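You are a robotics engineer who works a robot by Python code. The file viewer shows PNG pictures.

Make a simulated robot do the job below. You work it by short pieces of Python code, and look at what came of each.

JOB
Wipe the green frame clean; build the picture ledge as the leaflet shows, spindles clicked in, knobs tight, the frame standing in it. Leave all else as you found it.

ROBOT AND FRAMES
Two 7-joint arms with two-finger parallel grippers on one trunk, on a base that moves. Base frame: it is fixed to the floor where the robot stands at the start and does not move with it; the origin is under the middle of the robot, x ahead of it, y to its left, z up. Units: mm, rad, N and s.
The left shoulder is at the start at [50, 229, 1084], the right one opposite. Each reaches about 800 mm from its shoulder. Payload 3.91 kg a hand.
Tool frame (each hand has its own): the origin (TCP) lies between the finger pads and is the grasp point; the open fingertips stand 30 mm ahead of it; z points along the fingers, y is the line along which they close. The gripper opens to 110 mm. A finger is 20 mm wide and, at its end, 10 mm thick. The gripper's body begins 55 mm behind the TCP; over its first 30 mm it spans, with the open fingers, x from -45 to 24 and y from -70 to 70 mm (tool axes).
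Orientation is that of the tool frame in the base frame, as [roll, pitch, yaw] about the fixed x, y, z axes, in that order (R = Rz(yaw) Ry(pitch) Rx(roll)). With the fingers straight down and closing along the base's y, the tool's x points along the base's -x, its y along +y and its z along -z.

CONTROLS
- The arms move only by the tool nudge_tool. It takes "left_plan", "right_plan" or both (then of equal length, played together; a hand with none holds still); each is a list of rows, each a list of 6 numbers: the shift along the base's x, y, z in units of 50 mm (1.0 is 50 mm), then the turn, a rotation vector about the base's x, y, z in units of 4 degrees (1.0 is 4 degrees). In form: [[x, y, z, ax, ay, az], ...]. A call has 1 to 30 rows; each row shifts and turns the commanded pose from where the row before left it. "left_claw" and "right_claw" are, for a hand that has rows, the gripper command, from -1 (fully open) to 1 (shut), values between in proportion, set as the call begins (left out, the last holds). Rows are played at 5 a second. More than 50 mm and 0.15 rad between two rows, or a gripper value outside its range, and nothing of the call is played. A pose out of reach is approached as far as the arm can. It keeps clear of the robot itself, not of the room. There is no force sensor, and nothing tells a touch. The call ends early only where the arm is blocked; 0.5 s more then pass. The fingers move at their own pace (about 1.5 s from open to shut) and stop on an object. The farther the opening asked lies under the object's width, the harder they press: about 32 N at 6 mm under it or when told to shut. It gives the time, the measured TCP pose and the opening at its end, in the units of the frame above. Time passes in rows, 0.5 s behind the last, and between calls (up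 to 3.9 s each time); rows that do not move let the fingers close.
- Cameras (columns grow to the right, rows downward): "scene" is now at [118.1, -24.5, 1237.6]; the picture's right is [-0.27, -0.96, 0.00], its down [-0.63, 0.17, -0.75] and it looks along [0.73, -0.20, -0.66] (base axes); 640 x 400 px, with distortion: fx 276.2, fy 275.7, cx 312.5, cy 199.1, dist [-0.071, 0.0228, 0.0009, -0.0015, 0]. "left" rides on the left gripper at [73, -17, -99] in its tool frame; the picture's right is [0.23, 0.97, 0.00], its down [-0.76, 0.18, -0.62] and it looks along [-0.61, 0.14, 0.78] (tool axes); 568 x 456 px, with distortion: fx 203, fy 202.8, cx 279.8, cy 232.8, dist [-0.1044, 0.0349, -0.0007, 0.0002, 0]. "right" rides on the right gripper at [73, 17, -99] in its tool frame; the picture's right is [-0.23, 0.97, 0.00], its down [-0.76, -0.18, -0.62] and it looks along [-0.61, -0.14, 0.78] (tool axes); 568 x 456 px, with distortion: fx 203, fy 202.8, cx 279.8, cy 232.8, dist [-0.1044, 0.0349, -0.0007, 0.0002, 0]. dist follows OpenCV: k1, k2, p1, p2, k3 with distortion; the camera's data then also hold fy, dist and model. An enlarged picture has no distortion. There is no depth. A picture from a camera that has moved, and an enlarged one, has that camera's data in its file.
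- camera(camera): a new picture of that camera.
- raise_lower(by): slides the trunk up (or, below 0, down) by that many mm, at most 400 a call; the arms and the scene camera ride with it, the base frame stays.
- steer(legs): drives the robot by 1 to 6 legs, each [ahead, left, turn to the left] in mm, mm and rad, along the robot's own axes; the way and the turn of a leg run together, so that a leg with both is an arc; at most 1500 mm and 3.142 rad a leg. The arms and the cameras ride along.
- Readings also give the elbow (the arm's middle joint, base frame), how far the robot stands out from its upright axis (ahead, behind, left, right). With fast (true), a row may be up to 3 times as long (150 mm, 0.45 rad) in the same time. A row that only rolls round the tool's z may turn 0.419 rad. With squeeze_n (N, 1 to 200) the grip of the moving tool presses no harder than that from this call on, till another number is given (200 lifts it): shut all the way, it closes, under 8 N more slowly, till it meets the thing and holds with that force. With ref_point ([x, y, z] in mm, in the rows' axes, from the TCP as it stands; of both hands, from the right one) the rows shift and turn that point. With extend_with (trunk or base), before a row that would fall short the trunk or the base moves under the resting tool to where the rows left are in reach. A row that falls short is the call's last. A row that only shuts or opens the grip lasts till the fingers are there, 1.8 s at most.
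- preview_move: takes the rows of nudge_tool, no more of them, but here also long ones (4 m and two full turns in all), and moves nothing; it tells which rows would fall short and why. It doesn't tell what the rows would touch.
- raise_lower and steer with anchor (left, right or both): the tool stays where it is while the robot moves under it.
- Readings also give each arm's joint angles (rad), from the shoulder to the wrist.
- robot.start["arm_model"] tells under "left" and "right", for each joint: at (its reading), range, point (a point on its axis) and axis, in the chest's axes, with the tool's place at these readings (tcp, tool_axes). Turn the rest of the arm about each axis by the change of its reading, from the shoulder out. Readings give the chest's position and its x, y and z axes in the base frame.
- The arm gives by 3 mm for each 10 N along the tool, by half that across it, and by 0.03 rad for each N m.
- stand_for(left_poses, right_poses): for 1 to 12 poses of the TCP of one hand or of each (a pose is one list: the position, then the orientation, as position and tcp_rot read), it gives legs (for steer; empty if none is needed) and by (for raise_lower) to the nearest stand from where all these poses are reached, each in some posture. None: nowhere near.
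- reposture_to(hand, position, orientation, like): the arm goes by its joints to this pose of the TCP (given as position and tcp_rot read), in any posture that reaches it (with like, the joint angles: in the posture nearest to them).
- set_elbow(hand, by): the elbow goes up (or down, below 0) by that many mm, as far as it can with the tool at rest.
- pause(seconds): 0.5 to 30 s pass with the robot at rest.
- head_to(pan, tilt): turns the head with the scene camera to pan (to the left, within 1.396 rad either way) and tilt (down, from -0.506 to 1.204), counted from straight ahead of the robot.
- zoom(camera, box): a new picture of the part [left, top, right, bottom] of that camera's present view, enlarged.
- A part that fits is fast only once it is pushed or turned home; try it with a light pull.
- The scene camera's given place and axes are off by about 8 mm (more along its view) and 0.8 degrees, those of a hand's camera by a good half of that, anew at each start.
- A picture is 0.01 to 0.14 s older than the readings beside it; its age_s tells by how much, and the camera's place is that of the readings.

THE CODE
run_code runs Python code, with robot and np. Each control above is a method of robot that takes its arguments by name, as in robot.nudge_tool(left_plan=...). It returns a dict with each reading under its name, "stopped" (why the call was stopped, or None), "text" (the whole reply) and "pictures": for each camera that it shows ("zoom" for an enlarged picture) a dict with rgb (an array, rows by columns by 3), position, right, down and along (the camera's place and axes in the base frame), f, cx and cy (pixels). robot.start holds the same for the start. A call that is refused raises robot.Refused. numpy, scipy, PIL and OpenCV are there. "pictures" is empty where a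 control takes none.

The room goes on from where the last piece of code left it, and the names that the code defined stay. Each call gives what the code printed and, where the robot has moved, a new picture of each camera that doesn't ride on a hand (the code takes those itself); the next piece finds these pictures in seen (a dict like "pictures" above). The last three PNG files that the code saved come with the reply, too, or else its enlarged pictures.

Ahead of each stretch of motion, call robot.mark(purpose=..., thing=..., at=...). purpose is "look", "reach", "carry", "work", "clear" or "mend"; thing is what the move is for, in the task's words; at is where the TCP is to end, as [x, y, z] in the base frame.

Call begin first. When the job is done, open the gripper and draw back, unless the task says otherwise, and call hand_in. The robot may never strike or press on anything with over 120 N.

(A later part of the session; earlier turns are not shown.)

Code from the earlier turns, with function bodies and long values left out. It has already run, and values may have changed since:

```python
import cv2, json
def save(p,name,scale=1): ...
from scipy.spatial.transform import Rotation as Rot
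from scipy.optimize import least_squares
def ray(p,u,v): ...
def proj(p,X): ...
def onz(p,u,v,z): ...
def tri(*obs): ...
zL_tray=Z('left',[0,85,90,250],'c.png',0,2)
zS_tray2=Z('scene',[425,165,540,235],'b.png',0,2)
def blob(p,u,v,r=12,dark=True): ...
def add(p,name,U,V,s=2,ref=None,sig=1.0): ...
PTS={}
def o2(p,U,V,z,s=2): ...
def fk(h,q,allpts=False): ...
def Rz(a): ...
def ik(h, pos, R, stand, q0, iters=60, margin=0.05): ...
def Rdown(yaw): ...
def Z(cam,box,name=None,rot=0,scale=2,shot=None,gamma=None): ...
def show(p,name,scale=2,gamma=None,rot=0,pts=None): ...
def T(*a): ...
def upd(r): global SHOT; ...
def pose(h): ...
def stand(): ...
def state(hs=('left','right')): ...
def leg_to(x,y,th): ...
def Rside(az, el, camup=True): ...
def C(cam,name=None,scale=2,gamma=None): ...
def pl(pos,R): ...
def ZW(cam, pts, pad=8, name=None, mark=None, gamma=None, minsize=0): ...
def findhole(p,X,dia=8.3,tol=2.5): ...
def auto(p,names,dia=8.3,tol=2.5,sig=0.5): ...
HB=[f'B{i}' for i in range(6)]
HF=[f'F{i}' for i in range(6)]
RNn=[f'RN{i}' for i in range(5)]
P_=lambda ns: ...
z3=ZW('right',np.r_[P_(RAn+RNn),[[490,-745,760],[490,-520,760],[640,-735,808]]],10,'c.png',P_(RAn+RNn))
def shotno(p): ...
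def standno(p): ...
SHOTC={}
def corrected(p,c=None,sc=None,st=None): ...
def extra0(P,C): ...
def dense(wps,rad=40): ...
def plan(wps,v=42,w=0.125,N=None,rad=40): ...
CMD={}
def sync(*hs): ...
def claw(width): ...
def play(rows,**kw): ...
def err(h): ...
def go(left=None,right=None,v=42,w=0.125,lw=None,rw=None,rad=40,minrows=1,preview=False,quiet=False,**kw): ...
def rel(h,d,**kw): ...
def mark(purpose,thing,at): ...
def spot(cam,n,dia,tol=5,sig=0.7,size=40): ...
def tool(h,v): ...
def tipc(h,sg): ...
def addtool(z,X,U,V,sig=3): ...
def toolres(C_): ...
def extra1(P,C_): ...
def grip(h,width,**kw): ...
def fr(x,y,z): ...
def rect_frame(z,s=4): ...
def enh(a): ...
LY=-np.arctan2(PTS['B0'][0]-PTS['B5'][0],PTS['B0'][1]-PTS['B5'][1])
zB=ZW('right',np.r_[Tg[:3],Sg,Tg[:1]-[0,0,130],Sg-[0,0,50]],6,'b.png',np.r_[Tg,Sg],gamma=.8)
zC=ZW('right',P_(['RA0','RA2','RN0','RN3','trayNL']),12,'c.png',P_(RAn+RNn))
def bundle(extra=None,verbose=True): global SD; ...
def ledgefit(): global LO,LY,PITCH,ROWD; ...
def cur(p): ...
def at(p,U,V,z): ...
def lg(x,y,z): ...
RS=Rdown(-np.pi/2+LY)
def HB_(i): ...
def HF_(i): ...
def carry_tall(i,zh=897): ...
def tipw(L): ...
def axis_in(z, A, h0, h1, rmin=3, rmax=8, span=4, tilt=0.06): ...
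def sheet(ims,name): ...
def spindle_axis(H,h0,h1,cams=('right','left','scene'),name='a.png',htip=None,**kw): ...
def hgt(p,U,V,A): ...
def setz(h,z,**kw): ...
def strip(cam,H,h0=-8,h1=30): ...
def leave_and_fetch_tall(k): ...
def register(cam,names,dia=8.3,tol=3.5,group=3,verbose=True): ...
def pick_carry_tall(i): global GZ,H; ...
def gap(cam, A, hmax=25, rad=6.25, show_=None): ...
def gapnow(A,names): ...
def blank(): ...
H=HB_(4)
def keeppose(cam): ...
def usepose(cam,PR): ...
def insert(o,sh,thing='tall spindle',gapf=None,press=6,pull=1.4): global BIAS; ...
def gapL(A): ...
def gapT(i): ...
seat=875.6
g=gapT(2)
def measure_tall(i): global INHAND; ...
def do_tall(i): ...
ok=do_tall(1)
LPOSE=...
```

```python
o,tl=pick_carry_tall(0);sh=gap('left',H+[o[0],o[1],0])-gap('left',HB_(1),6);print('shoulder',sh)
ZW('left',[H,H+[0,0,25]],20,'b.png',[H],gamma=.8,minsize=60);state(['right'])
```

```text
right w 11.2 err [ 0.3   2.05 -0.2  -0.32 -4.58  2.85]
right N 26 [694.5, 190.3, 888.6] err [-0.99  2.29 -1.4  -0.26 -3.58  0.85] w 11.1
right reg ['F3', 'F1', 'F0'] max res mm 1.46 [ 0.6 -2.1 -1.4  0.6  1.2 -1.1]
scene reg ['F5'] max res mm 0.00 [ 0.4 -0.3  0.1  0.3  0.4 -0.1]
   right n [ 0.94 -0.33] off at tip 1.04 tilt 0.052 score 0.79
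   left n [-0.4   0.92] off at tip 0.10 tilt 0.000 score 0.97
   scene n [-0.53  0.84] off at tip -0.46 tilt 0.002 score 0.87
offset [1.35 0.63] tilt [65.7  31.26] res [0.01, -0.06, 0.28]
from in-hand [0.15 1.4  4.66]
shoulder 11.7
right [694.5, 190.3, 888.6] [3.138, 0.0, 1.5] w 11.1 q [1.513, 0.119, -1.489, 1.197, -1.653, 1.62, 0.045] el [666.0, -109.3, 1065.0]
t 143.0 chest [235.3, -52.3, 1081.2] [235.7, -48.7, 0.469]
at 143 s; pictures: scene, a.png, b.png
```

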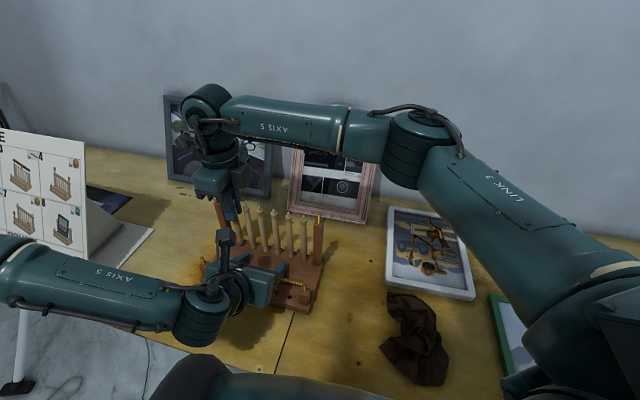

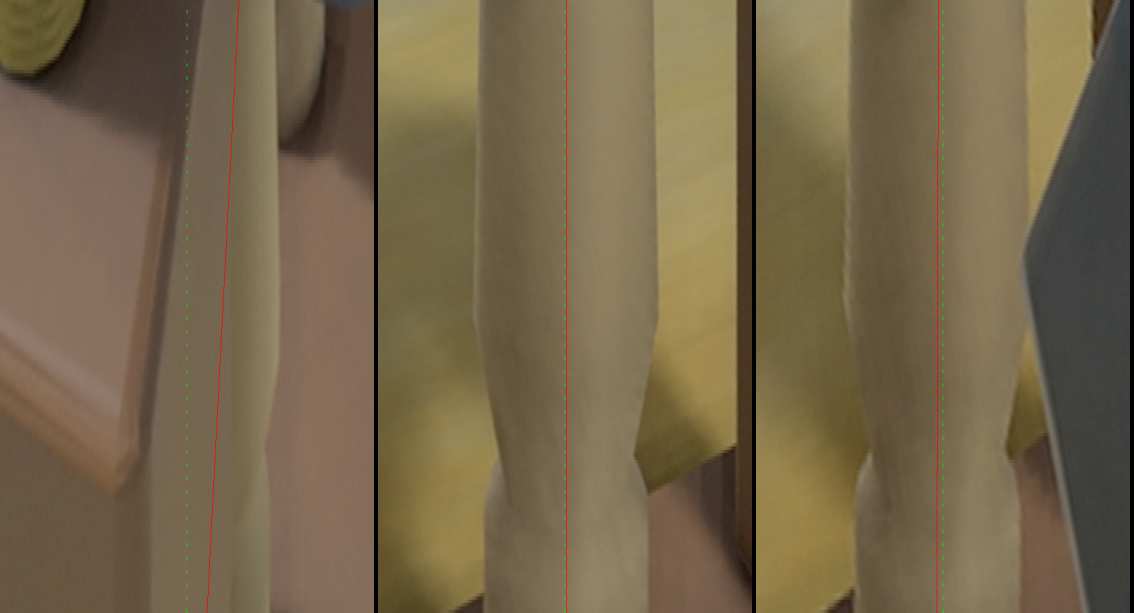

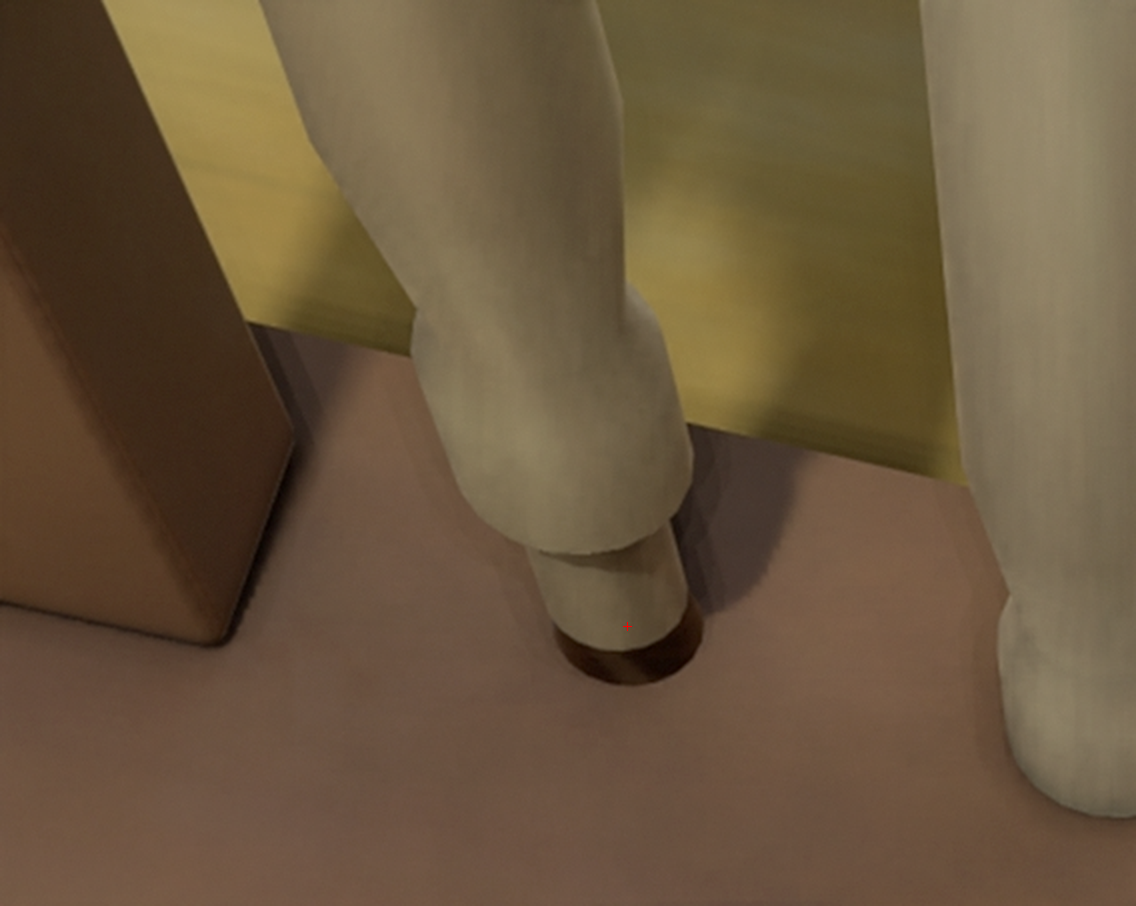

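```python
o=np.array([-.1,.05]);sh=gap('left',H+[o[0],o[1],0])-gap('left',HB_(1),6);print('shoulder',sh)
ok=insert(o,min(max(sh,14.3),15.2),gapf=lambda:gapT(0));print(ok)
sheet([strip('left',HB_(0)),strip('left',HB_(1))],'a.png')
print({n:PTS[n] for n in ['RN0','RN1','RN2','RN3','RN4','RA0','RA7']})
```

```text
shoulder 13.8
right N 7 [695.2, 190.0, 874.8] err [-0.39  2.04  5.1  -0.26 -3.58  0.85] w 11.1
right N 3 [695.2, 190.1, 874.8] err [-0.39  2.14 -2.3  -0.26 -3.58  0.85] w 11.1
seat 875.7 gap pressed 0.10 pulled 0.15
True
{'RN0': array([ 541.97, -528.52,  771.05]), 'RN1': array([ 540.65, -557.1 ,  771.04]), 'RN2': array([ 539.29, -585.74,  771.02]), 'RN3': array([ 538.  , -614.32,  771.06]), 'RN4': array([ 536.69, -642.94,  771.02]), 'RA0': array([ 575.6 , -532.45,  763.05]), 'RA7': array([ 592.25, -732.04,  763.06])}
at 146 s; pictures: scene, a.png
```

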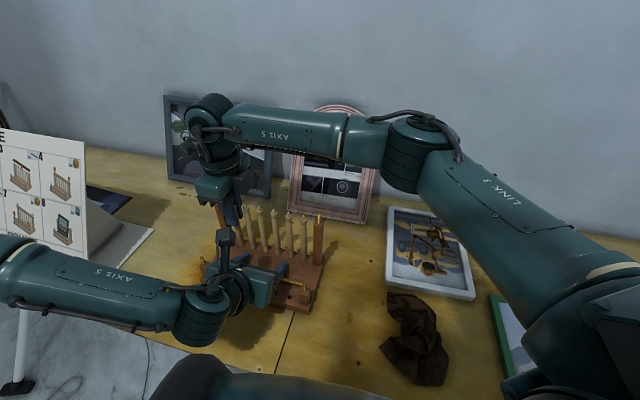

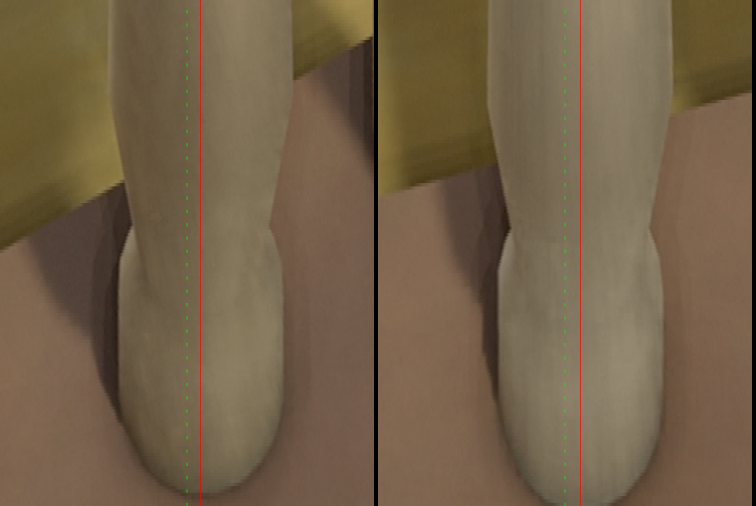

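```python
def axis_in(z,A,h0,h1,rmin=3,rmax=8,span=4,tilt=0.06):
    q=corrected(z);d=A-q['position'];n=np.cross([0,0,1.],d);n/=np.linalg.norm(n)
    wd=max(14,np.ceil(rmax+span+2));hs=np.arange(h0,h1,0.25);st=0.05;cs=np.arange(-wd,wd+st/2,st)
    Pw=A+hs[:,None,None]*np.array([0,0,1.])+cs[None,:,None]*n
    uv=proj(q,Pw.reshape(-1,3)).astype(np.float32).reshape(len(hs),len(cs),2)
    im=cv2.remap(z['rgb'],uv[...,0],uv[...,1],cv2.INTER_CUBIC,borderMode=cv2.BORDER_REPLICATE)
    lab=cv2.cvtColor(im.astype(np.float32)/255,cv2.COLOR_RGB2Lab);lab=cv2.GaussianBlur(lab,(0,0),sigmaX=3,sigmaY=1.5)
    G=np.sqrt(np.linalg.norm(np.gradient(lab,axis=1)*[1,1.5,1.5],axis=2))
    rr=np.arange(int(rmin/st),int(rmax/st));c0=len(cs)//2;cc=np.arange(-int((span+1.5)/st),int((span+1.5)/st)+1)
    S=np.array([(G[:,c0+c-rr]*G[:,c0+c+rr]).max(1) for c in cc]).T
    S=S/(S.max(1,keepdims=True)*.5+S.max(1).mean()*.5)
    hm=hs.mean();best=(-1,0,0);ro=np.arange(len(hs))
    for t in (np.arange(-tilt,tilt+1e-6,0.002) if tilt else [0]):
        sh=np.round(t*(hs-hm)/st).astype(int);cand=np.arange(-int(span/st),int(span/st)+1)
        sc=S[ro[:,None],np.clip(cand[None,:]+sh[:,None]+len(cc)//2,0,len(cc)-1)].mean(0);k=sc.argmax()
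        if sc[k]>best[0]: best=(sc[k],cand[k]*st,t)
    global RADIUS
    c=int(round(best[1]/st));RADIUS=rr[(G[:,c0+c-rr]*G[:,c0+c+rr]).mean(0).argmax()]*st
    vis=(255*(im/255.)**.7).astype(np.uint8)
    for k,h in enumerate(hs):
        vis[k,int(round(c0+(best[1]+best[2]*(h-hm))/st))]=(255,0,0)
        if k%4==0: vis[k,c0]=(0,255,0)
    return n,best[1],best[2],hm,best[0],cv2.resize(vis[::-1],(len(cs)*2//3,int(len(hs)*10/3)),interpolation=cv2.INTER_AREA)
KN=[]
for (U,V),views in zip([(855,140),(603,224),(449,278),(205,288)],[(z3,zC,zS_tray2,zL_tray),(z3,zC,zL_tray),(z3,zB),(zS_tray2,)]):
    A=o2(z3,U,V,763);A[2]=751;rows=[]
    for z in views:
        n,c,t,hm,sc,vis=axis_in(z,A,4,16,rmin=10,rmax=15,span=6,tilt=0);rows.append((n[:2],c,RADIUS,sc))
    M=np.array([r[0] for r in rows]+[[.05,0],[0,.05]]);o=np.linalg.lstsq(M,[r[1] for r in rows]+[0,0],rcond=None)[0]
    KN.append(A+[o[0],o[1],0]);print(KN[-1],[(round(r[0]@o-r[1],1),round(r[2],1),round(r[3],2)) for r in rows])
sheet([axis_in(z,KN[0],-15,45,rmin=10,rmax=15,span=1,tilt=0)[5] for z in (zS_tray2,zL_tray)],'a.png')
for n,U,V in [('a',452,227),('b',573,193),('c',688,178),('d',801,125)]: print(n,o2(zC,U,V,771 if n in 'ab' else 763))
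```

```text
[ 492.87 -543.03  751.  ] [(np.float64(-0.2), np.float64(11.2), np.float64(0.95)), (np.float64(-0.1), np.float64(11.6), np.float64(0.94)), (np.float64(0.2), np.float64(11.6), np.float64(0.98)), (np.float64(-0.1), np.float64(11.9), np.float64(0.95))]
[ 494.7  -611.39  751.  ] [(np.float64(0.2), np.float64(11.2), np.float64(0.96)), (np.float64(0.1), np.float64(11.5), np.float64(0.94)), (np.float64(-0.2), np.float64(11.8), np.float64(0.97))]
[ 495.35 -653.87  751.  ] [(np.float64(-0.0), np.float64(11.0), np.float64(0.94)), (np.float64(0.0), np.float64(10.0), np.float64(0.95))]
[ 481.02 -718.89  751.  ] [(np.float64(0.0), np.float64(10.0), np.float64(0.72))]
a [ 533.29 -516.46  771.  ]
b [ 552.63 -517.34  771.  ]
c [ 565.12 -521.64  763.  ]
d [ 584.68 -519.84  763.  ]
at 146 s; pictures: a.png
```

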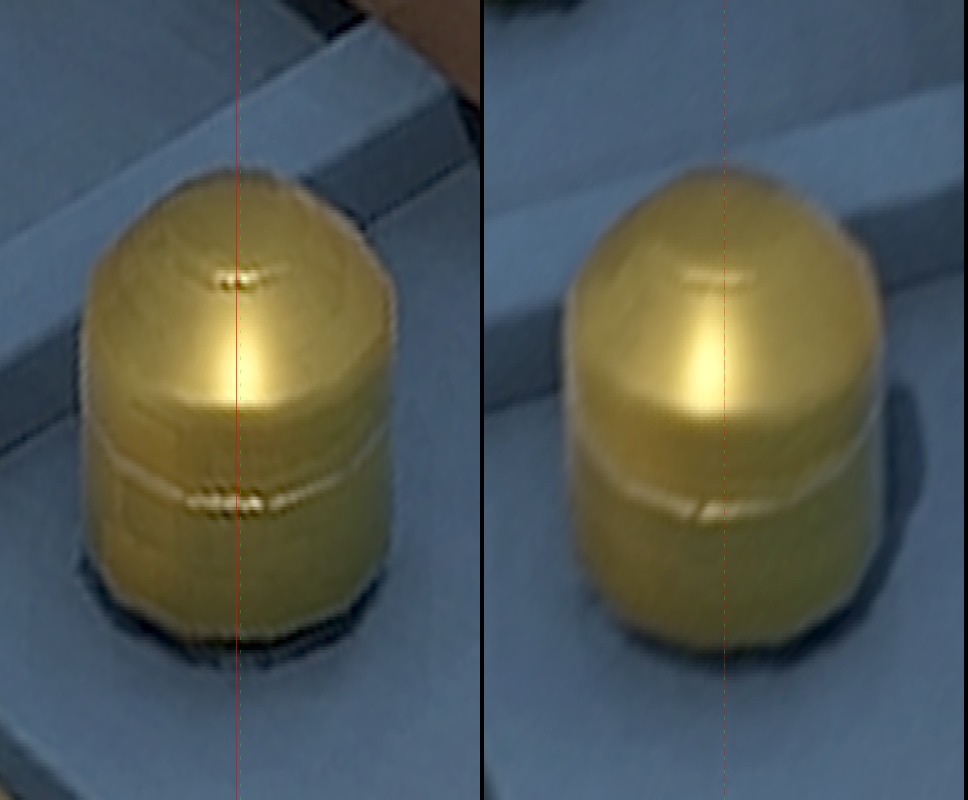

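```python
d=PTS['RN0']-PTS['RN4'];yN=-np.arctan2(d[0],d[1]);cN=(PTS['RN3']+PTS['RN4'])/2;RRN=Rdown(-np.pi/2+yN)
p=CMD['right'][0]
mark('clear','tall spindle',[p[0],p[1],960]);grip('right',29)
g=np.array([cN[0],cN[1]-1,785.5]);mark('reach','rail',g)
go(right=[([p[0],p[1],968],None,22),([670,-60,965],RS,60),([g[0]+5,g[1]+60,880],RRN,50),([g[0],g[1],825],RRN,18),(g,RRN)],v=44)
state(['right']);print(gapT(0))
zr=ZW('right',[PTS['RN0'],PTS['RN4']+[0,-10,0],tool('right',[0,-25,30])[0],tool('right',[0,25,30])[0]],15,'a.png',P_(RNn),gamma=.8)
```

```text
right w 29.2 err [-0.09  2.74 -1.4   1.74 -3.73  0.84]
right N 25 [537.7, -627.5, 785.8] err [ 0.35  2.13  0.3   0.98 -0.45  2.36] w 29.2
right [537.7, -627.5, 785.8] [-3.142, -0.001, 1.527] w 29.2 q [1.602, 2.47, -1.906, 1.679, -1.63, 1.262, -1.834] el [272.0, -522.0, 1068.0]
t 152.0 chest [234.8, -51.0, 1081.4] [235.7, -48.6, 0.469]
-0.04999999999999999
at 152 s; pictures: scene, a.png
```

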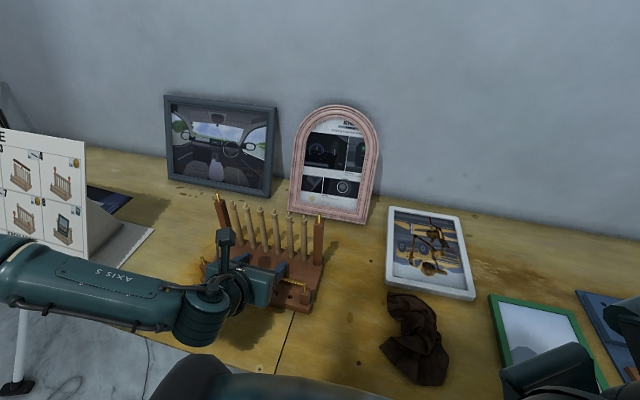

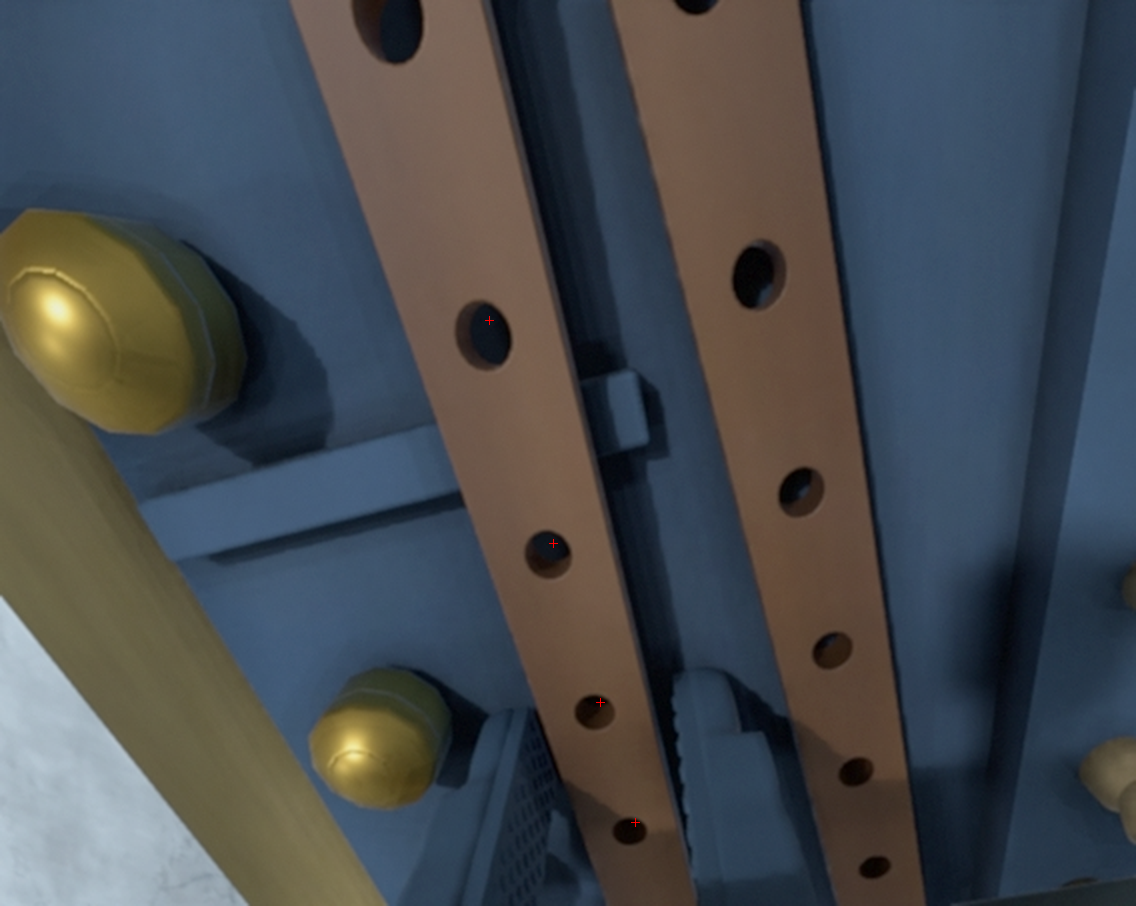

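```python
grip('right',0)
p=CMD['right'][0];c=lg(45,0,0)[:2]+[-.3,-1.7];zh=785.5+(767.6+142.5+4.5-759)
mark('carry','rail',[c[0],c[1],zh])
go(right=[([p[0],p[1],850],None,35),([600,-330,955],RS,90),([c[0],c[1]-10,968],RS,25),([c[0],c[1],zh],RS)],v=44)
def RH(pose6,i):  # hole i of the rail's top face; pose6 = dx,dy,z(top, over the board),rotvec, in ledge axes
    return lg(*(np.array([ROWX,0,0])+pose6[:3]+Rot.from_rotvec(pose6[3:]).apply([0,(3.5-i)*PITCH,0])))
ROWX=45;rp=np.r_[0,0,142.5+4.5+12,0,0,0]
register('right',HF);register('scene',['F5','F4','F0'])
hp=np.array([RH(rp,i) for i in range(8)]);pins=np.array([lg(45,s*100.1,142.5) for s in (1,-1)])
zs=ZW('scene',np.r_[hp,pins-[0,0,30]],6,'a.png',np.r_[hp,pins],gamma=.8)
zr=ZW('right',np.r_[hp[:5],pins[:1]],25,'b.png',np.r_[hp,pins],gamma=.8)
```

```text
right w 18.8 err [ 0.65  2.03  0.3  -0.02 -0.41  2.36]
right N 22 [689.7, 119.7, 940.1] err [-0.23  2.64 -1.   -1.11 -1.52 -0.15] w 18.7
right reg ['F0', 'F2', 'F3', 'F4'] max res mm 0.06 [ 0.7 -1.7 -0.8  2.9  0.9 -1. ]
scene reg ['F5'] max res mm 0.00 [ 0.4 -0.2  0.1  0.2  0.4 -0.1]
at 157 s; pictures: scene, a.png, b.png
```

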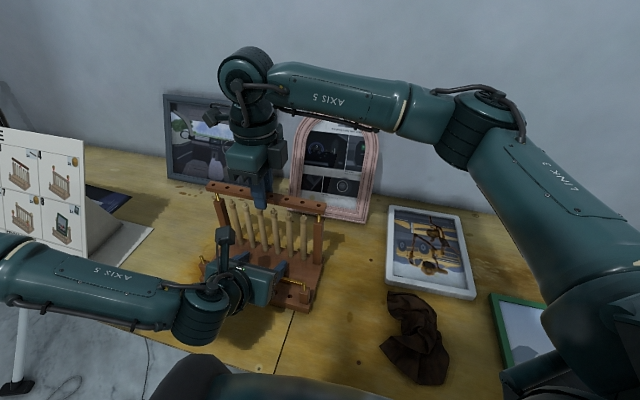

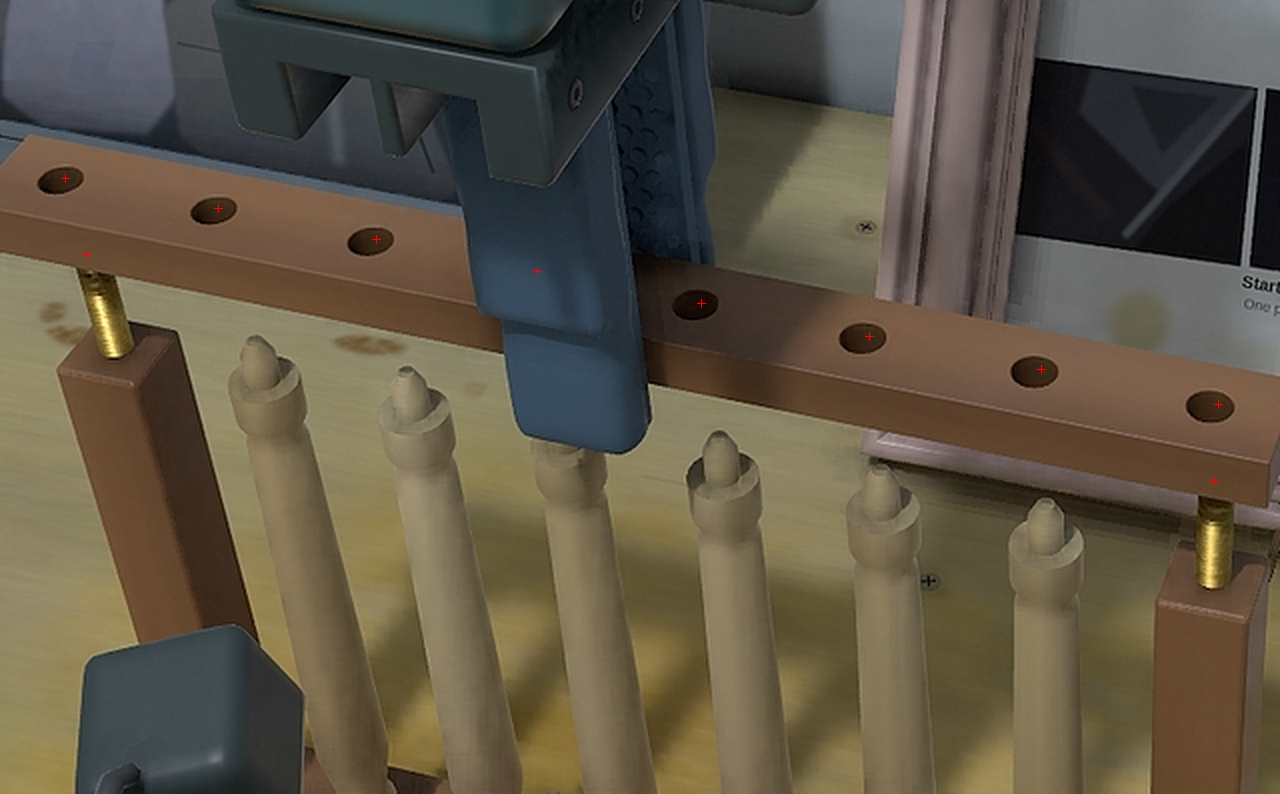

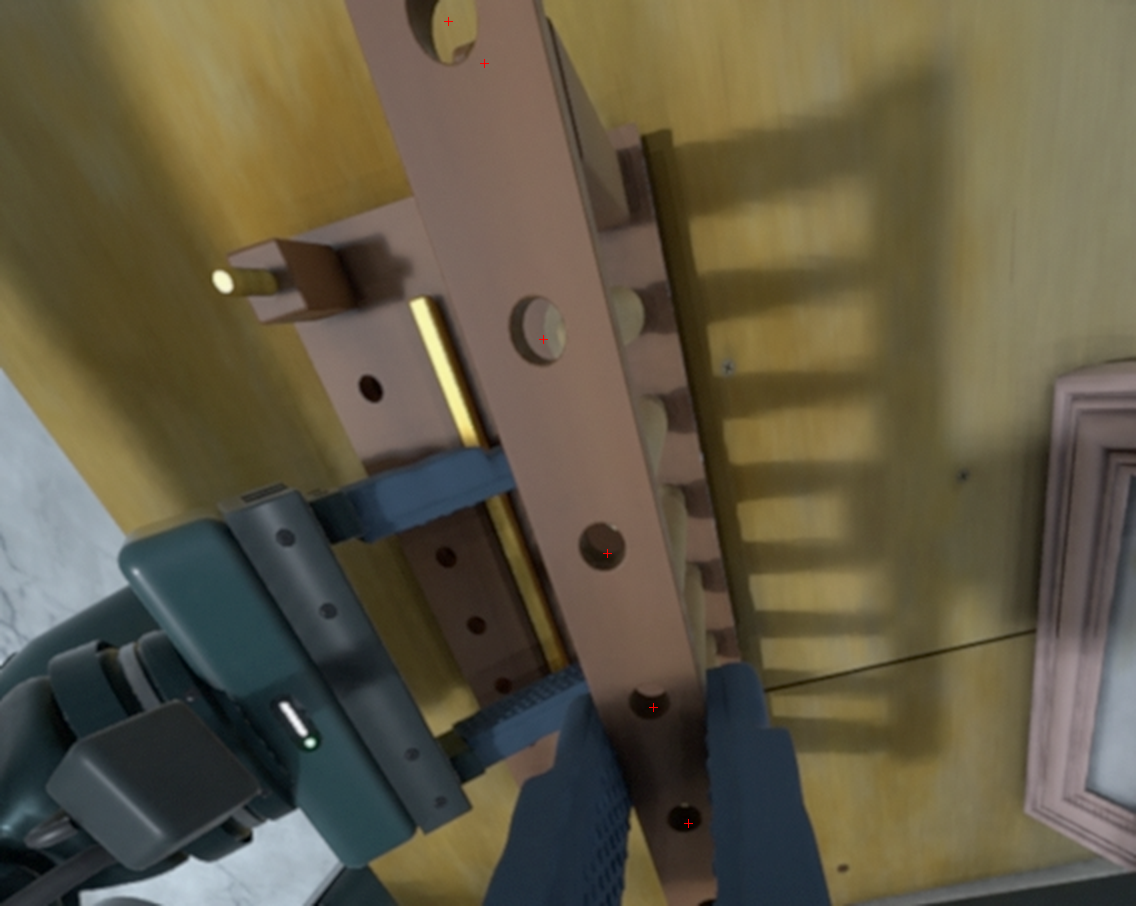

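```python
def px(U,V): return np.array([(U+.5)/2-.5,(V+.5)/2-.5])
def fit_rail(railobs,fixobs,rp0):
    shots=sorted({o[0]['shot'] for o in railobs+fixobs});sg=np.r_[1.5,1.5,1.5,.002,.002,.002]
    def res(x):
        rp=rp0+x[:6]*[3,3,2,.01,.001,.02];r=[x]
        for z,k,uv,s_ in railobs+fixobs:
            X=RH(rp,k) if isinstance(k,int) else k
            q=corrected(z,None,x[6+6*shots.index(z['shot']):][:6]*sg);s=z['f']/((X-q['position'])@q['along'])
            r.append((proj(q,X)[0]-uv)/s/s_)
        return np.concatenate(r)
    s=least_squares(res,np.zeros(6+6*len(shots)),loss='soft_l1');sd=np.sqrt(np.diag(np.linalg.inv(s.jac.T@s.jac)))[:6]*[3,3,2,10,1,20]
    for i,sh in enumerate(shots): SHOTC[sh]=s.x[6+6*i:][:6]*sg
    rp=rp0+s.x[:6]*[3,3,2,.01,.001,.02];print('rail',rp*[1,1,1,1e3,1e3,1e3],'sd',sd);print(s.fun[len(s.x):].round(1));return rp
ro=[(zs,i,np.array(blob(zs,*px(U,V),16)),.1) for i,(U,V) in {0:(60,180),1:(213,210),2:(370,241),4:(695,304),5:(862,338),6:(1034,372),7:(1210,406)}.items()]
ro+=[(zr,i,px(U,V),.15) for i,(U,V) in {1:(538,330),2:(602.5,546.5),3:(649,703),4:(684,818)}.items()]
fo=[(zs,lg(45,(2.5-i)*PITCH,129.7),px(U,V),.3) for i,(U,V) in {0:(255,340),1:(406,371),3:(719,436),4:(880,469),5:(1046,503)}.items()]
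fo+=[(zs,lg(45,100.1,120),px(117,348),.3),(zs,lg(45,-100.1,120),px(1213,577),.3)]
fo+=[(z,PTS[n],uv,.08) for z,n,uv in register('right',HF)+register('scene',['F5'])]+[(zr,lg(-45,100.1,58.2),px(222,281),.3)]
rp=fit_rail(ro,fo,rp)
```

```text
right reg ['F0', 'F2', 'F3', 'F4'] max res mm 0.10 [ 0.6 -1.7 -0.7  3.2  1.1 -1.4]
scene reg ['F5'] max res mm 0.00 [ 0.3 -0.2  0.1  0.2  0.3 -0.1]
rail [ -0.47   1.57 158.38  -2.3   -0.    -0.99] sd [0.31 0.18 0.32 2.05 1.   1.85]
[ 0.   0.   0.2 -0.2 -0.1 -0.2 -0.8  0.6  0.2 -0.2  0.3  0.2  0.3 -0.1 -0.2 -0.   0.  -0.2  0.  -1.5  0.1  1.3 -0.7 -0.3 -0.4 -0.1 -0.3 -0.3  0.1
 -0.1 -0.2 -0.   0.2  1.5 -0.2  1.5 -0.3 -0.3 -0.5  1.6  0.4  0.1  0.2 -0.8  0.2 -0.3  1.4  0.3]
at 157 s; pictures: 464_zoom.png, 465_zoom.png, 466_zoom.png
```

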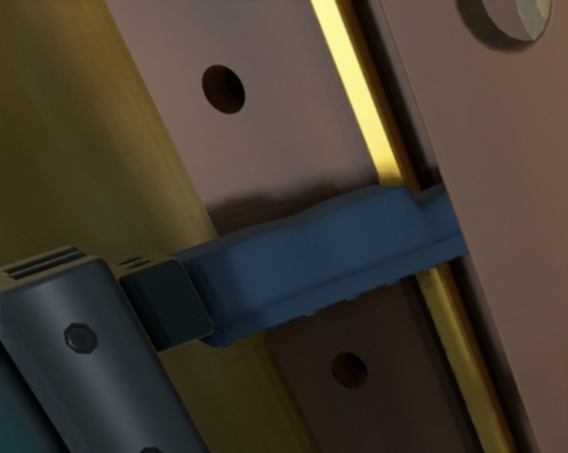

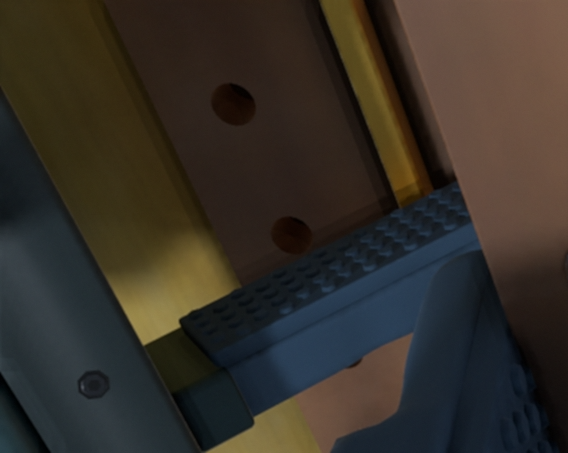

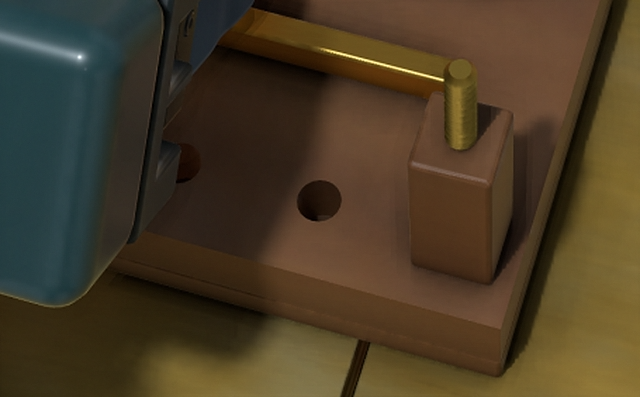

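```python
def seat_rail(rp,ztop):
    p0=CMD['right'][0]+Rz(LY)@np.array([-rp[0],-rp[1],0]);R=Rz(-rp[5])@CMD['right'][1];seat=p0[2]-(rp[2]-ztop)
    mark('work','rail (set it on)',[p0[0],p0[1],seat])
    go(right=[(p0+[0,0,-1],R,1),(p0+[0,0,-11],R)],v=4)
    if err('right')[2]>4: print('BLOCKED');return None
    go(right=[([p0[0],p0[1],seat-3],R)],v=5);return seat
seat=seat_rail(rp,132);print(seat)
zs=ZW('scene',np.r_[hp-[0,0,26],pins-[0,0,45],pins],8,'a.png',gamma=.8)
```

```text
right N 5 [688.7, 117.9, 928.7] err [-1.59  2.44 -1.4   1.04  0.52 -1.15] w 18.7
right N 6 [690.3, 117.8, 911.6] err [ 0.01  2.34 -0.12 -1.11 -1.52 -1.15] w 18.7
914.7185249242974
at 160 s; pictures: scene, a.png
```

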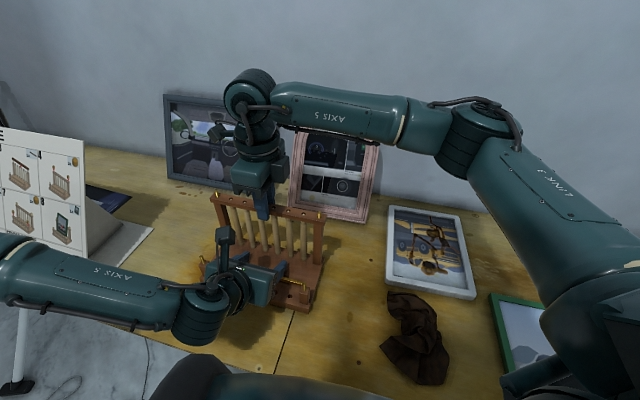

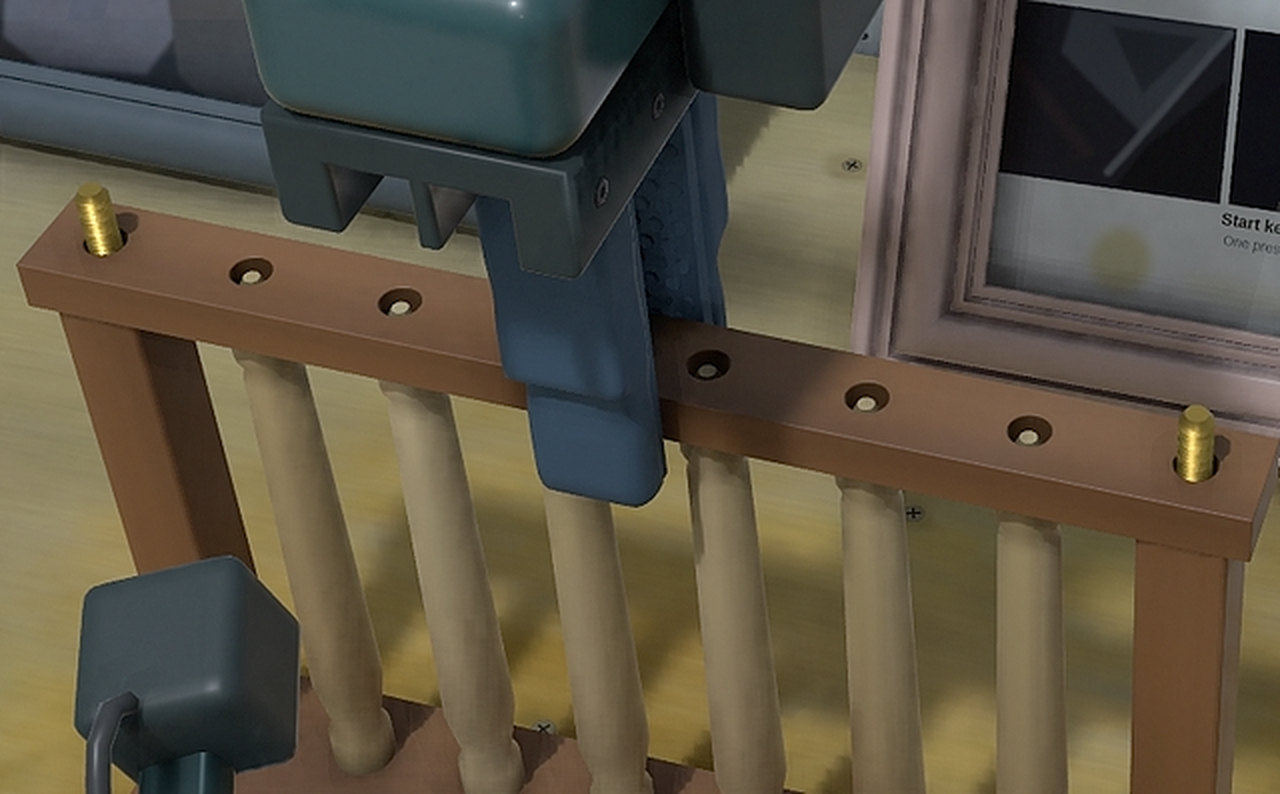

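```python
def railtop(z,idx,x0=0):
    zz=[]
    for i in idx:
        best=None
        for h in (130,128,132):
            f=findhole(z,lg(ROWX,(3.5-i)*PITCH,h),7.5,3)
            if f: best=f;break
        zz.append(None if best is None else round(hgt(z,(best[0]+.5)*2-.5,(best[1]+.5)*2-.5,lg(ROWX,(3.5-i)*PITCH,0)),2))
    return zz
register('scene',['F5'])
A=lg(45-9.7,-100.1-11.5,0);print('corner top/bottom',hgt(zs,1251,519,A),hgt(zs,1250,561,A))
a0=zs['rgb'].copy()
setz('right',908,v=4)
zs=ZW('scene',np.r_[hp-[0,0,26],pins-[0,0,45],pins],8,'a.png',gamma=.8);register('scene',['F5'])
```

```text
scene reg ['F5'] max res mm 0.00 [ 0.4 -0.3  0.1  0.3  0.3 -0.1]
corner top/bottom 131.15833078089236 121.34318931023904
right N 2 [690.2, 117.8, 911.6] err [-0.09  2.34  3.6   0.88 -1.66 -1.15] w 18.7
scene reg ['F5'] max res mm 0.00 [ 0.3 -0.2  0.1  0.3  0.3 -0.1]
at 161 s; pictures: scene, a.png
```

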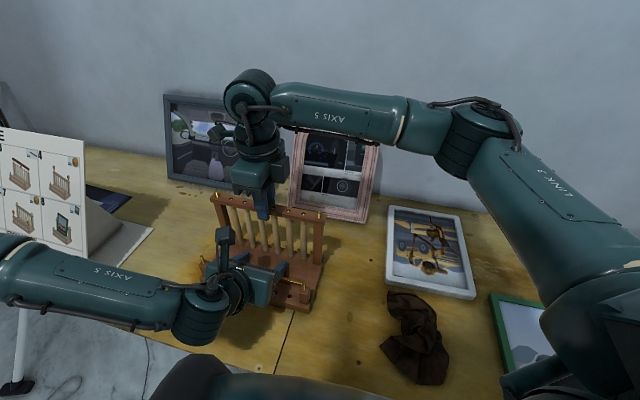

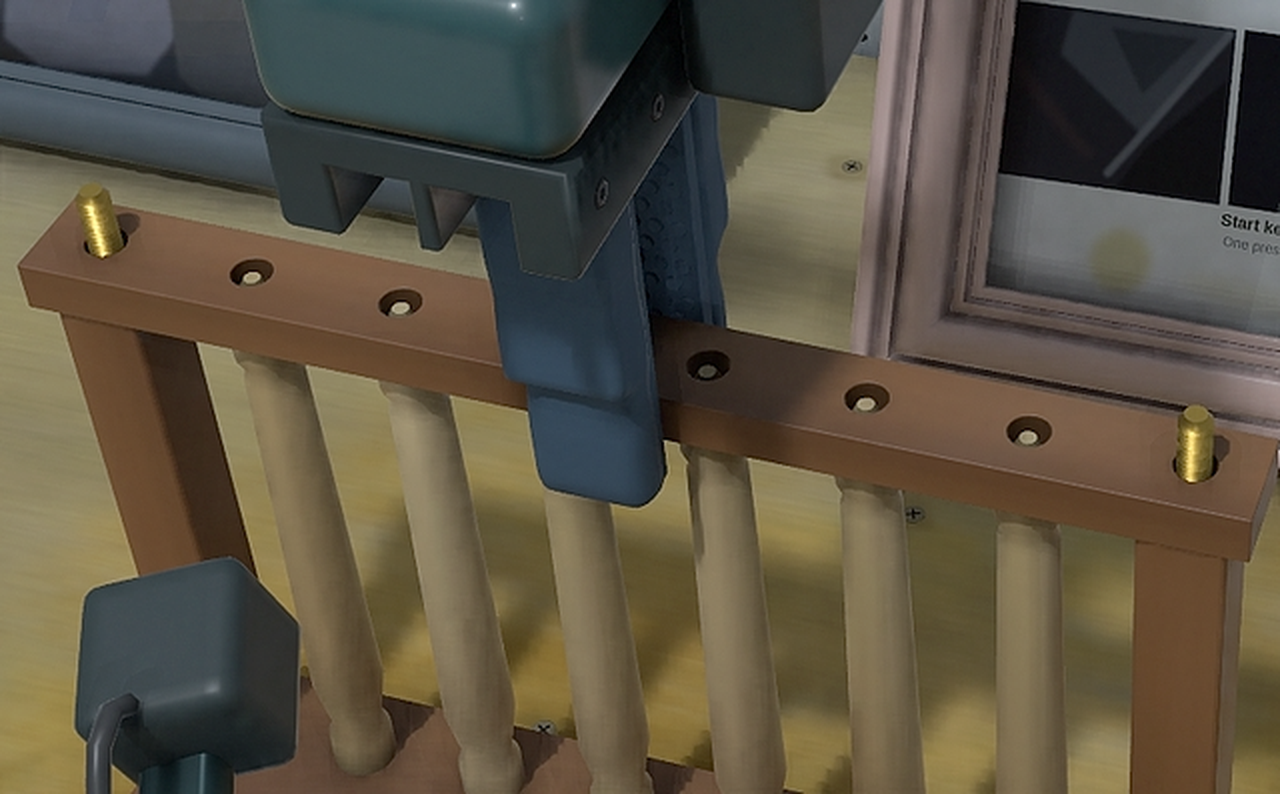

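```python
setz('right',912,v=5,quiet=True)
p=CMD['right'][0];mark('clear','rail',[p[0],p[1],960]);grip('right',36)
def knob_path(k,zup=965,R=None):
    R=RS if R is None else R
    p=CMD['right'][0];g=np.array([KN[k][0],KN[k][1]-1.2,787.5])
    return [([p[0],p[1],zup],None,20),([660,-90,zup],None if k is None else RS,60),([g[0]+15,g[1]+50,870],R,50),([g[0],g[1],825],R,18),(g,R)]
go(right=knob_path(0),v=44,preview=True)
for k in range(4): print(ik('right',[KN[k][0],KN[k][1],787.5],RS,stand(),[1.6,2.4,-1.9,1.68,-1.6,1.26,-1.8]))
```

```text
right w 35.7 err [ 0.11  3.04 -0.6  -1.11 -1.52 -1.15]
21 right hand would fall short: row 11, 12, 13, 14, 15, 16, 17 (row 11: joint 4 at its end (1 is at the shoulder); short by 10.0 mm and 0.0 rad; another posture of the arm reaches the last pose; with extend_with the robot looks for a place from which the rows are in reach)
(array([ 1.05,  2.51, -1.95,  2.08, -1.48,  0.77, -1.58]), np.float64(0.006468058794668167), np.float64(2.2533148692307523e-05), array([[ 354.43, -177.  , 1077.5 ],
       [ 383.55, -234.44, 1077.5 ],
       [ 350.23, -312.7 , 1115.02],
       [ 284.3 , -506.07, 1190.83],
       [ 350.76, -531.41, 1123.38],
       [ 492.85, -542.99,  977.5 ],
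       [ 492.86, -542.99,  922.5 ]]))
(array([ 1.2 ,  2.5 , -1.96,  1.82, -1.39,  0.92, -1.83]), np.float64(0.0007046163189441636), np.float64(1.827067595806469e-06), array([[ 354.43, -177.  , 1077.5 ],
       [ 383.55, -234.44, 1077.5 ],
       [ 346.49, -315.36, 1104.35],
       [ 273.35, -514.  , 1156.11],
       [ 341.2 , -558.24, 1100.89],
       [ 494.68, -611.35,  977.5 ],
       [ 494.69, -611.36,  922.5 ]]))
(array([ 1.41,  2.51, -1.93,  1.64, -1.46,  1.11, -1.95]), np.float64(0.028330681636926553), np.float64(6.619250152891778e-05), array([[ 354.43, -177.  , 1077.5 ],
       [ 383.55, -234.44, 1077.5 ],
       [ 342.11, -316.83, 1089.18],
       [ 260.85, -518.16, 1107.84],
       [ 330.56, -573.98, 1067.43],
       [ 495.32, -653.81,  977.52],
       [ 495.34, -653.82,  922.52]]))
(array([ 1.61,  2.48, -1.89,  1.33, -1.53,  1.28, -2.18]), np.float64(0.004393458804190205), np.float64(1.0287400553893199e-05), array([[ 354.43, -177.  , 1077.5 ],
       [ 383.55, -234.44, 1077.5 ],
       [ 344.23, -318.64, 1075.01],
       [ 269.69, -523.08, 1063.42],
       [ 328.94, -596.38, 1036.5 ],
       [ 481.  , -718.85,  977.5 ],
       [ 481.01, -718.86,  922.5 ]]))
at 162 s; pictures: scene
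```

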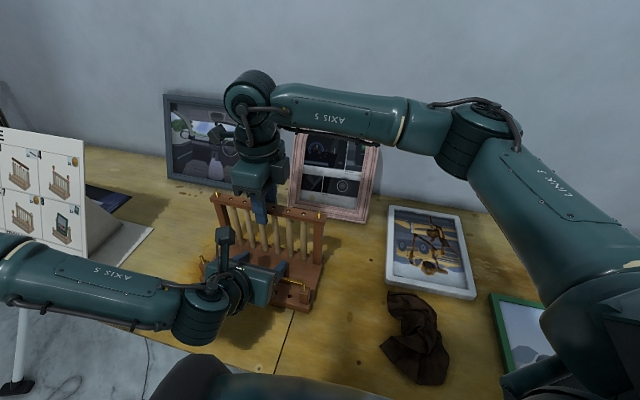

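```python
def knob_path(k,zup=965,R=None,R1=None):
    R=RS if R is None else R
    p=CMD['right'][0];g=np.array([KN[k][0],KN[k][1]-1.2,787.5])
    return [([p[0],p[1],zup],None,20),([670,-90,zup],CMD['right'][1] if R1 is None else R1,60),([625,-440,895],R,90),([g[0]+5,g[1],845],R,30),([g[0],g[1],820],R,10),(g,R)]
def safe_go(**kw):
    h='right';wp=[CMD[h]]+[(np.array(x[0],float),CMD[h][1] if x[1] is None else x[1],*x[2:]) for x in kw[h]]
    N=plan(wp,kw.get('v',42),kw.get('w',.125));rows=plan(wp,kw.get('v',42),kw.get('w',.125),N)
    if N>30:
        idx=np.linspace(0,N,31).round().astype(int);rr=[]
        for a,b in zip(idx[:-1],idx[1:]):
            Rr=Rot.identity()
            for x in rows[a:b]: Rr=Rot.from_rotvec(np.radians(x[3:]*4))*Rr
            rr.append(np.r_[rows[a:b,:3].sum(0),np.degrees(Rr.as_rotvec())/4])
        rows=np.array(rr)
    t=robot.preview_move(right_plan=rows.tolist())['text']
    if 'every row is in reach' not in t: print(t);return None
    return go(**kw)
def knob_look(A,name='a.png'):
    z=ZW('right',[A+[dx,dy,h] for dx in(-16,16) for dy in (-16,16) for h in (0,30)],2)
    th=np.linspace(0,2*np.pi,12,endpoint=False);ring=lambda r,h:A+np.c_[r*np.cos(th),r*np.sin(th),0*th+h]
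    show(z,name,2,.8,pts=np.r_[ring(11.8,22),ring(11.8,2.5),[A+[0,0,29]]]);return z
mark('reach','knob 1',[KN[0][0],KN[0][1],787.5])
r=safe_go(right=knob_path(0),v=44)
if r: state(['right']);zk=knob_look(KN[0])
```

```text
right N 21 [493.2, -542.5, 787.0] err [ 0.33  1.73 -0.5  -2.95  0.8   1.85] w 35.7
right [493.2, -542.5, 787.0] [-3.141, 0.003, 1.501] w 35.7 q [0.798, 2.421, -1.936, 2.08, -1.337, 0.546, -1.62] el [336.4, -502.7, 1229.3]
t 166.9 chest [236.4, -53.0, 1081.8] [235.7, -48.7, 0.469]
at 167 s; pictures: scene, a.png
```

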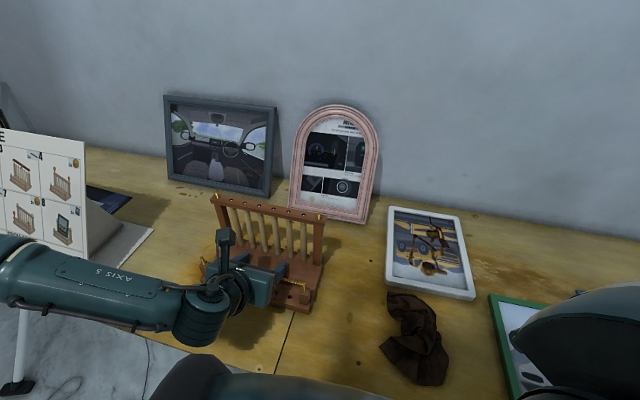

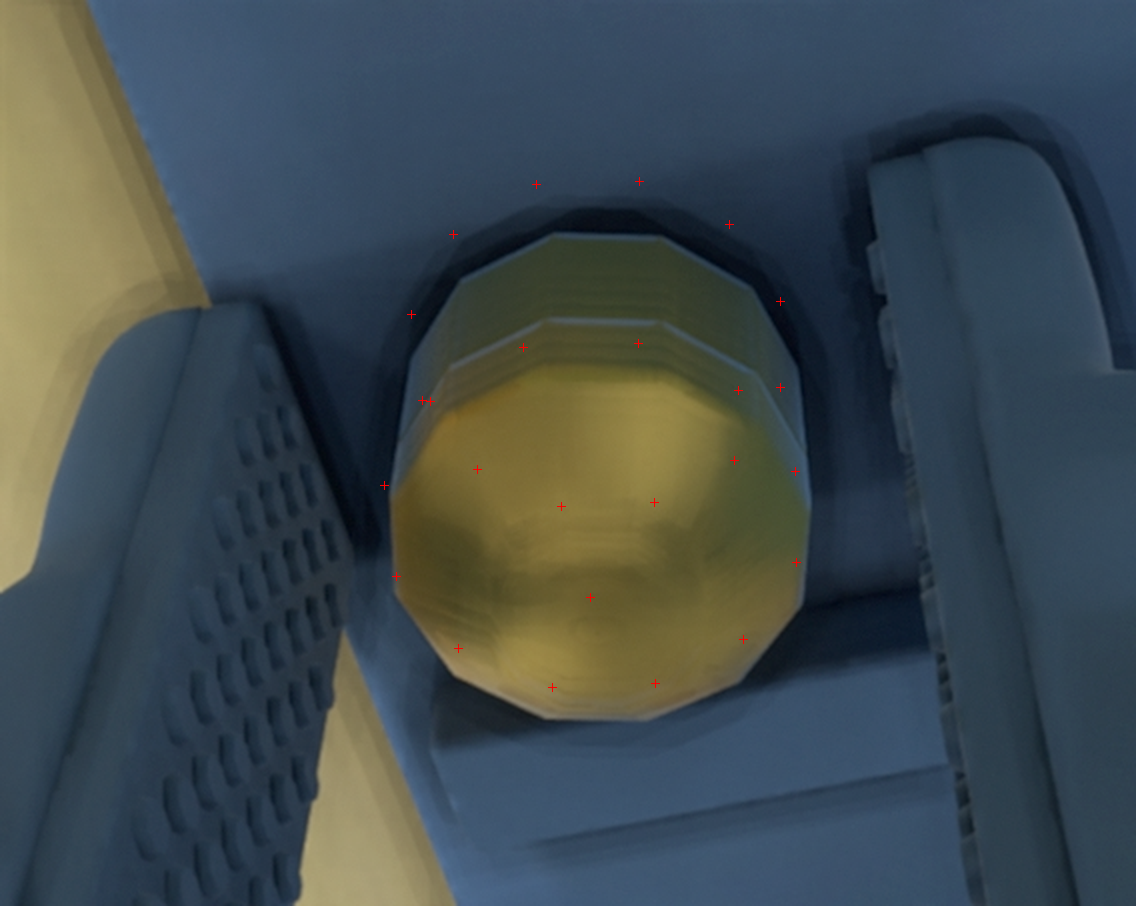

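```python
def fit_knob(z,bot,top,A,zb=754,szb=1.0):
    q=cur(z)
    def model(x):
        th=x[5]+np.arange(12)*np.pi/6;ring=lambda h:np.c_[x[0]+x[3]*np.cos(th),x[1]+x[3]*np.sin(th),0*th+h]
        return proj(q,ring(x[2])),proj(q,ring(x[2]+x[4]))
    def res(x):
        b,t=model(x);r=[(x[2]-zb)/szb,(x[3]-11.8)/.3,(x[4]-19)/2]
        for obs,m in ((bot,b),(top,t)):
            for U,V in obs: d=m-px(U,V);r+=list(d[np.linalg.norm(d,axis=1).argmin()]/1.0)
        return np.array(r)
    best=min((least_squares(res,[A[0],A[1]-1.5,zb,11.8,19,a]) for a in np.radians([0,8,16,24])),key=lambda s:s.cost)
    x=best.x;p,R=pose('right');print('knob',x[:5],np.degrees(x[5]),'cost',round(best.cost,1),'tool',R.T@(x[:3]-p));return x
xk=fit_knob(zk,[(409,360),(461,280),(554,233),(664,237),(752,285),(799,367)],[(396,592),(456,677),(548,717),(648,719),(742,681),(804,598)],KN[0])
```

```text
knob [ 492.21 -546.46  754.6    12.45   16.27] 26.233401213995023 cost 21.0 tool [-3.93 -0.69 32.41]
at 167 s; pictures: none, as the robot has not moved
```

```python
def ringfit(z,pts,R_):
    q=cur(z)
    def res(x):
        th=x[3]+np.arange(12)*np.pi/6;m=proj(q,np.c_[x[0]+R_*np.cos(th),x[1]+R_*np.sin(th),0*th+x[2]])
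        return np.concatenate([(m-px(U,V))[np.linalg.norm(m-px(U,V),axis=1).argmin()] for U,V in pts])
    b=min((least_squares(res,[492.5,-545,h,a]) for a in np.radians([0,10,20]) for h in (756,765,775)),key=lambda s:s.cost)
    p,R=pose('right');return b.x[:3],np.degrees(b.x[3])%30,round(b.cost,2),R.T@(b.x[:3]-p)
for R_ in (11.7,12,12.3):
    print(R_,ringfit(zk,[(409,360),(461,280),(554,233),(664,237),(752,285),(799,367)],R_))
    print('  ',ringfit(zk,[(396,592),(456,677),(548,717),(648,719),(742,681),(804,598),(810,505),(391,500)],R_))
show(zk,'a.png',2,.55)
```

```text
11.7 (array([ 493.94, -541.59,  763.35]), np.float64(26.204797384712197), np.float64(2.0), array([ 1.03,  0.69, 23.64]))
   (array([ 493.67, -542.16,  777.41]), np.float64(26.546189107085574), np.float64(18.97), array([0.4 , 0.45, 9.59]))
12 (array([ 493.32, -543.34,  760.27]), np.float64(26.204797533625698), np.float64(2.0), array([-0.75,  0.2 , 26.74]))
   (array([ 493.05, -543.92,  774.68]), np.float64(26.54618889640395), np.float64(18.97), array([-1.39, -0.04, 12.32]))
12.3 (array([ 492.71, -545.08,  757.18]), np.float64(26.204797501140288), np.float64(2.0), array([-2.52, -0.29, 29.83]))
   (array([ 492.43, -545.68,  771.95]), np.float64(26.54618910244348), np.float64(18.97), array([-3.18, -0.53, 15.06]))
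at 167 s; pictures: a.png
```

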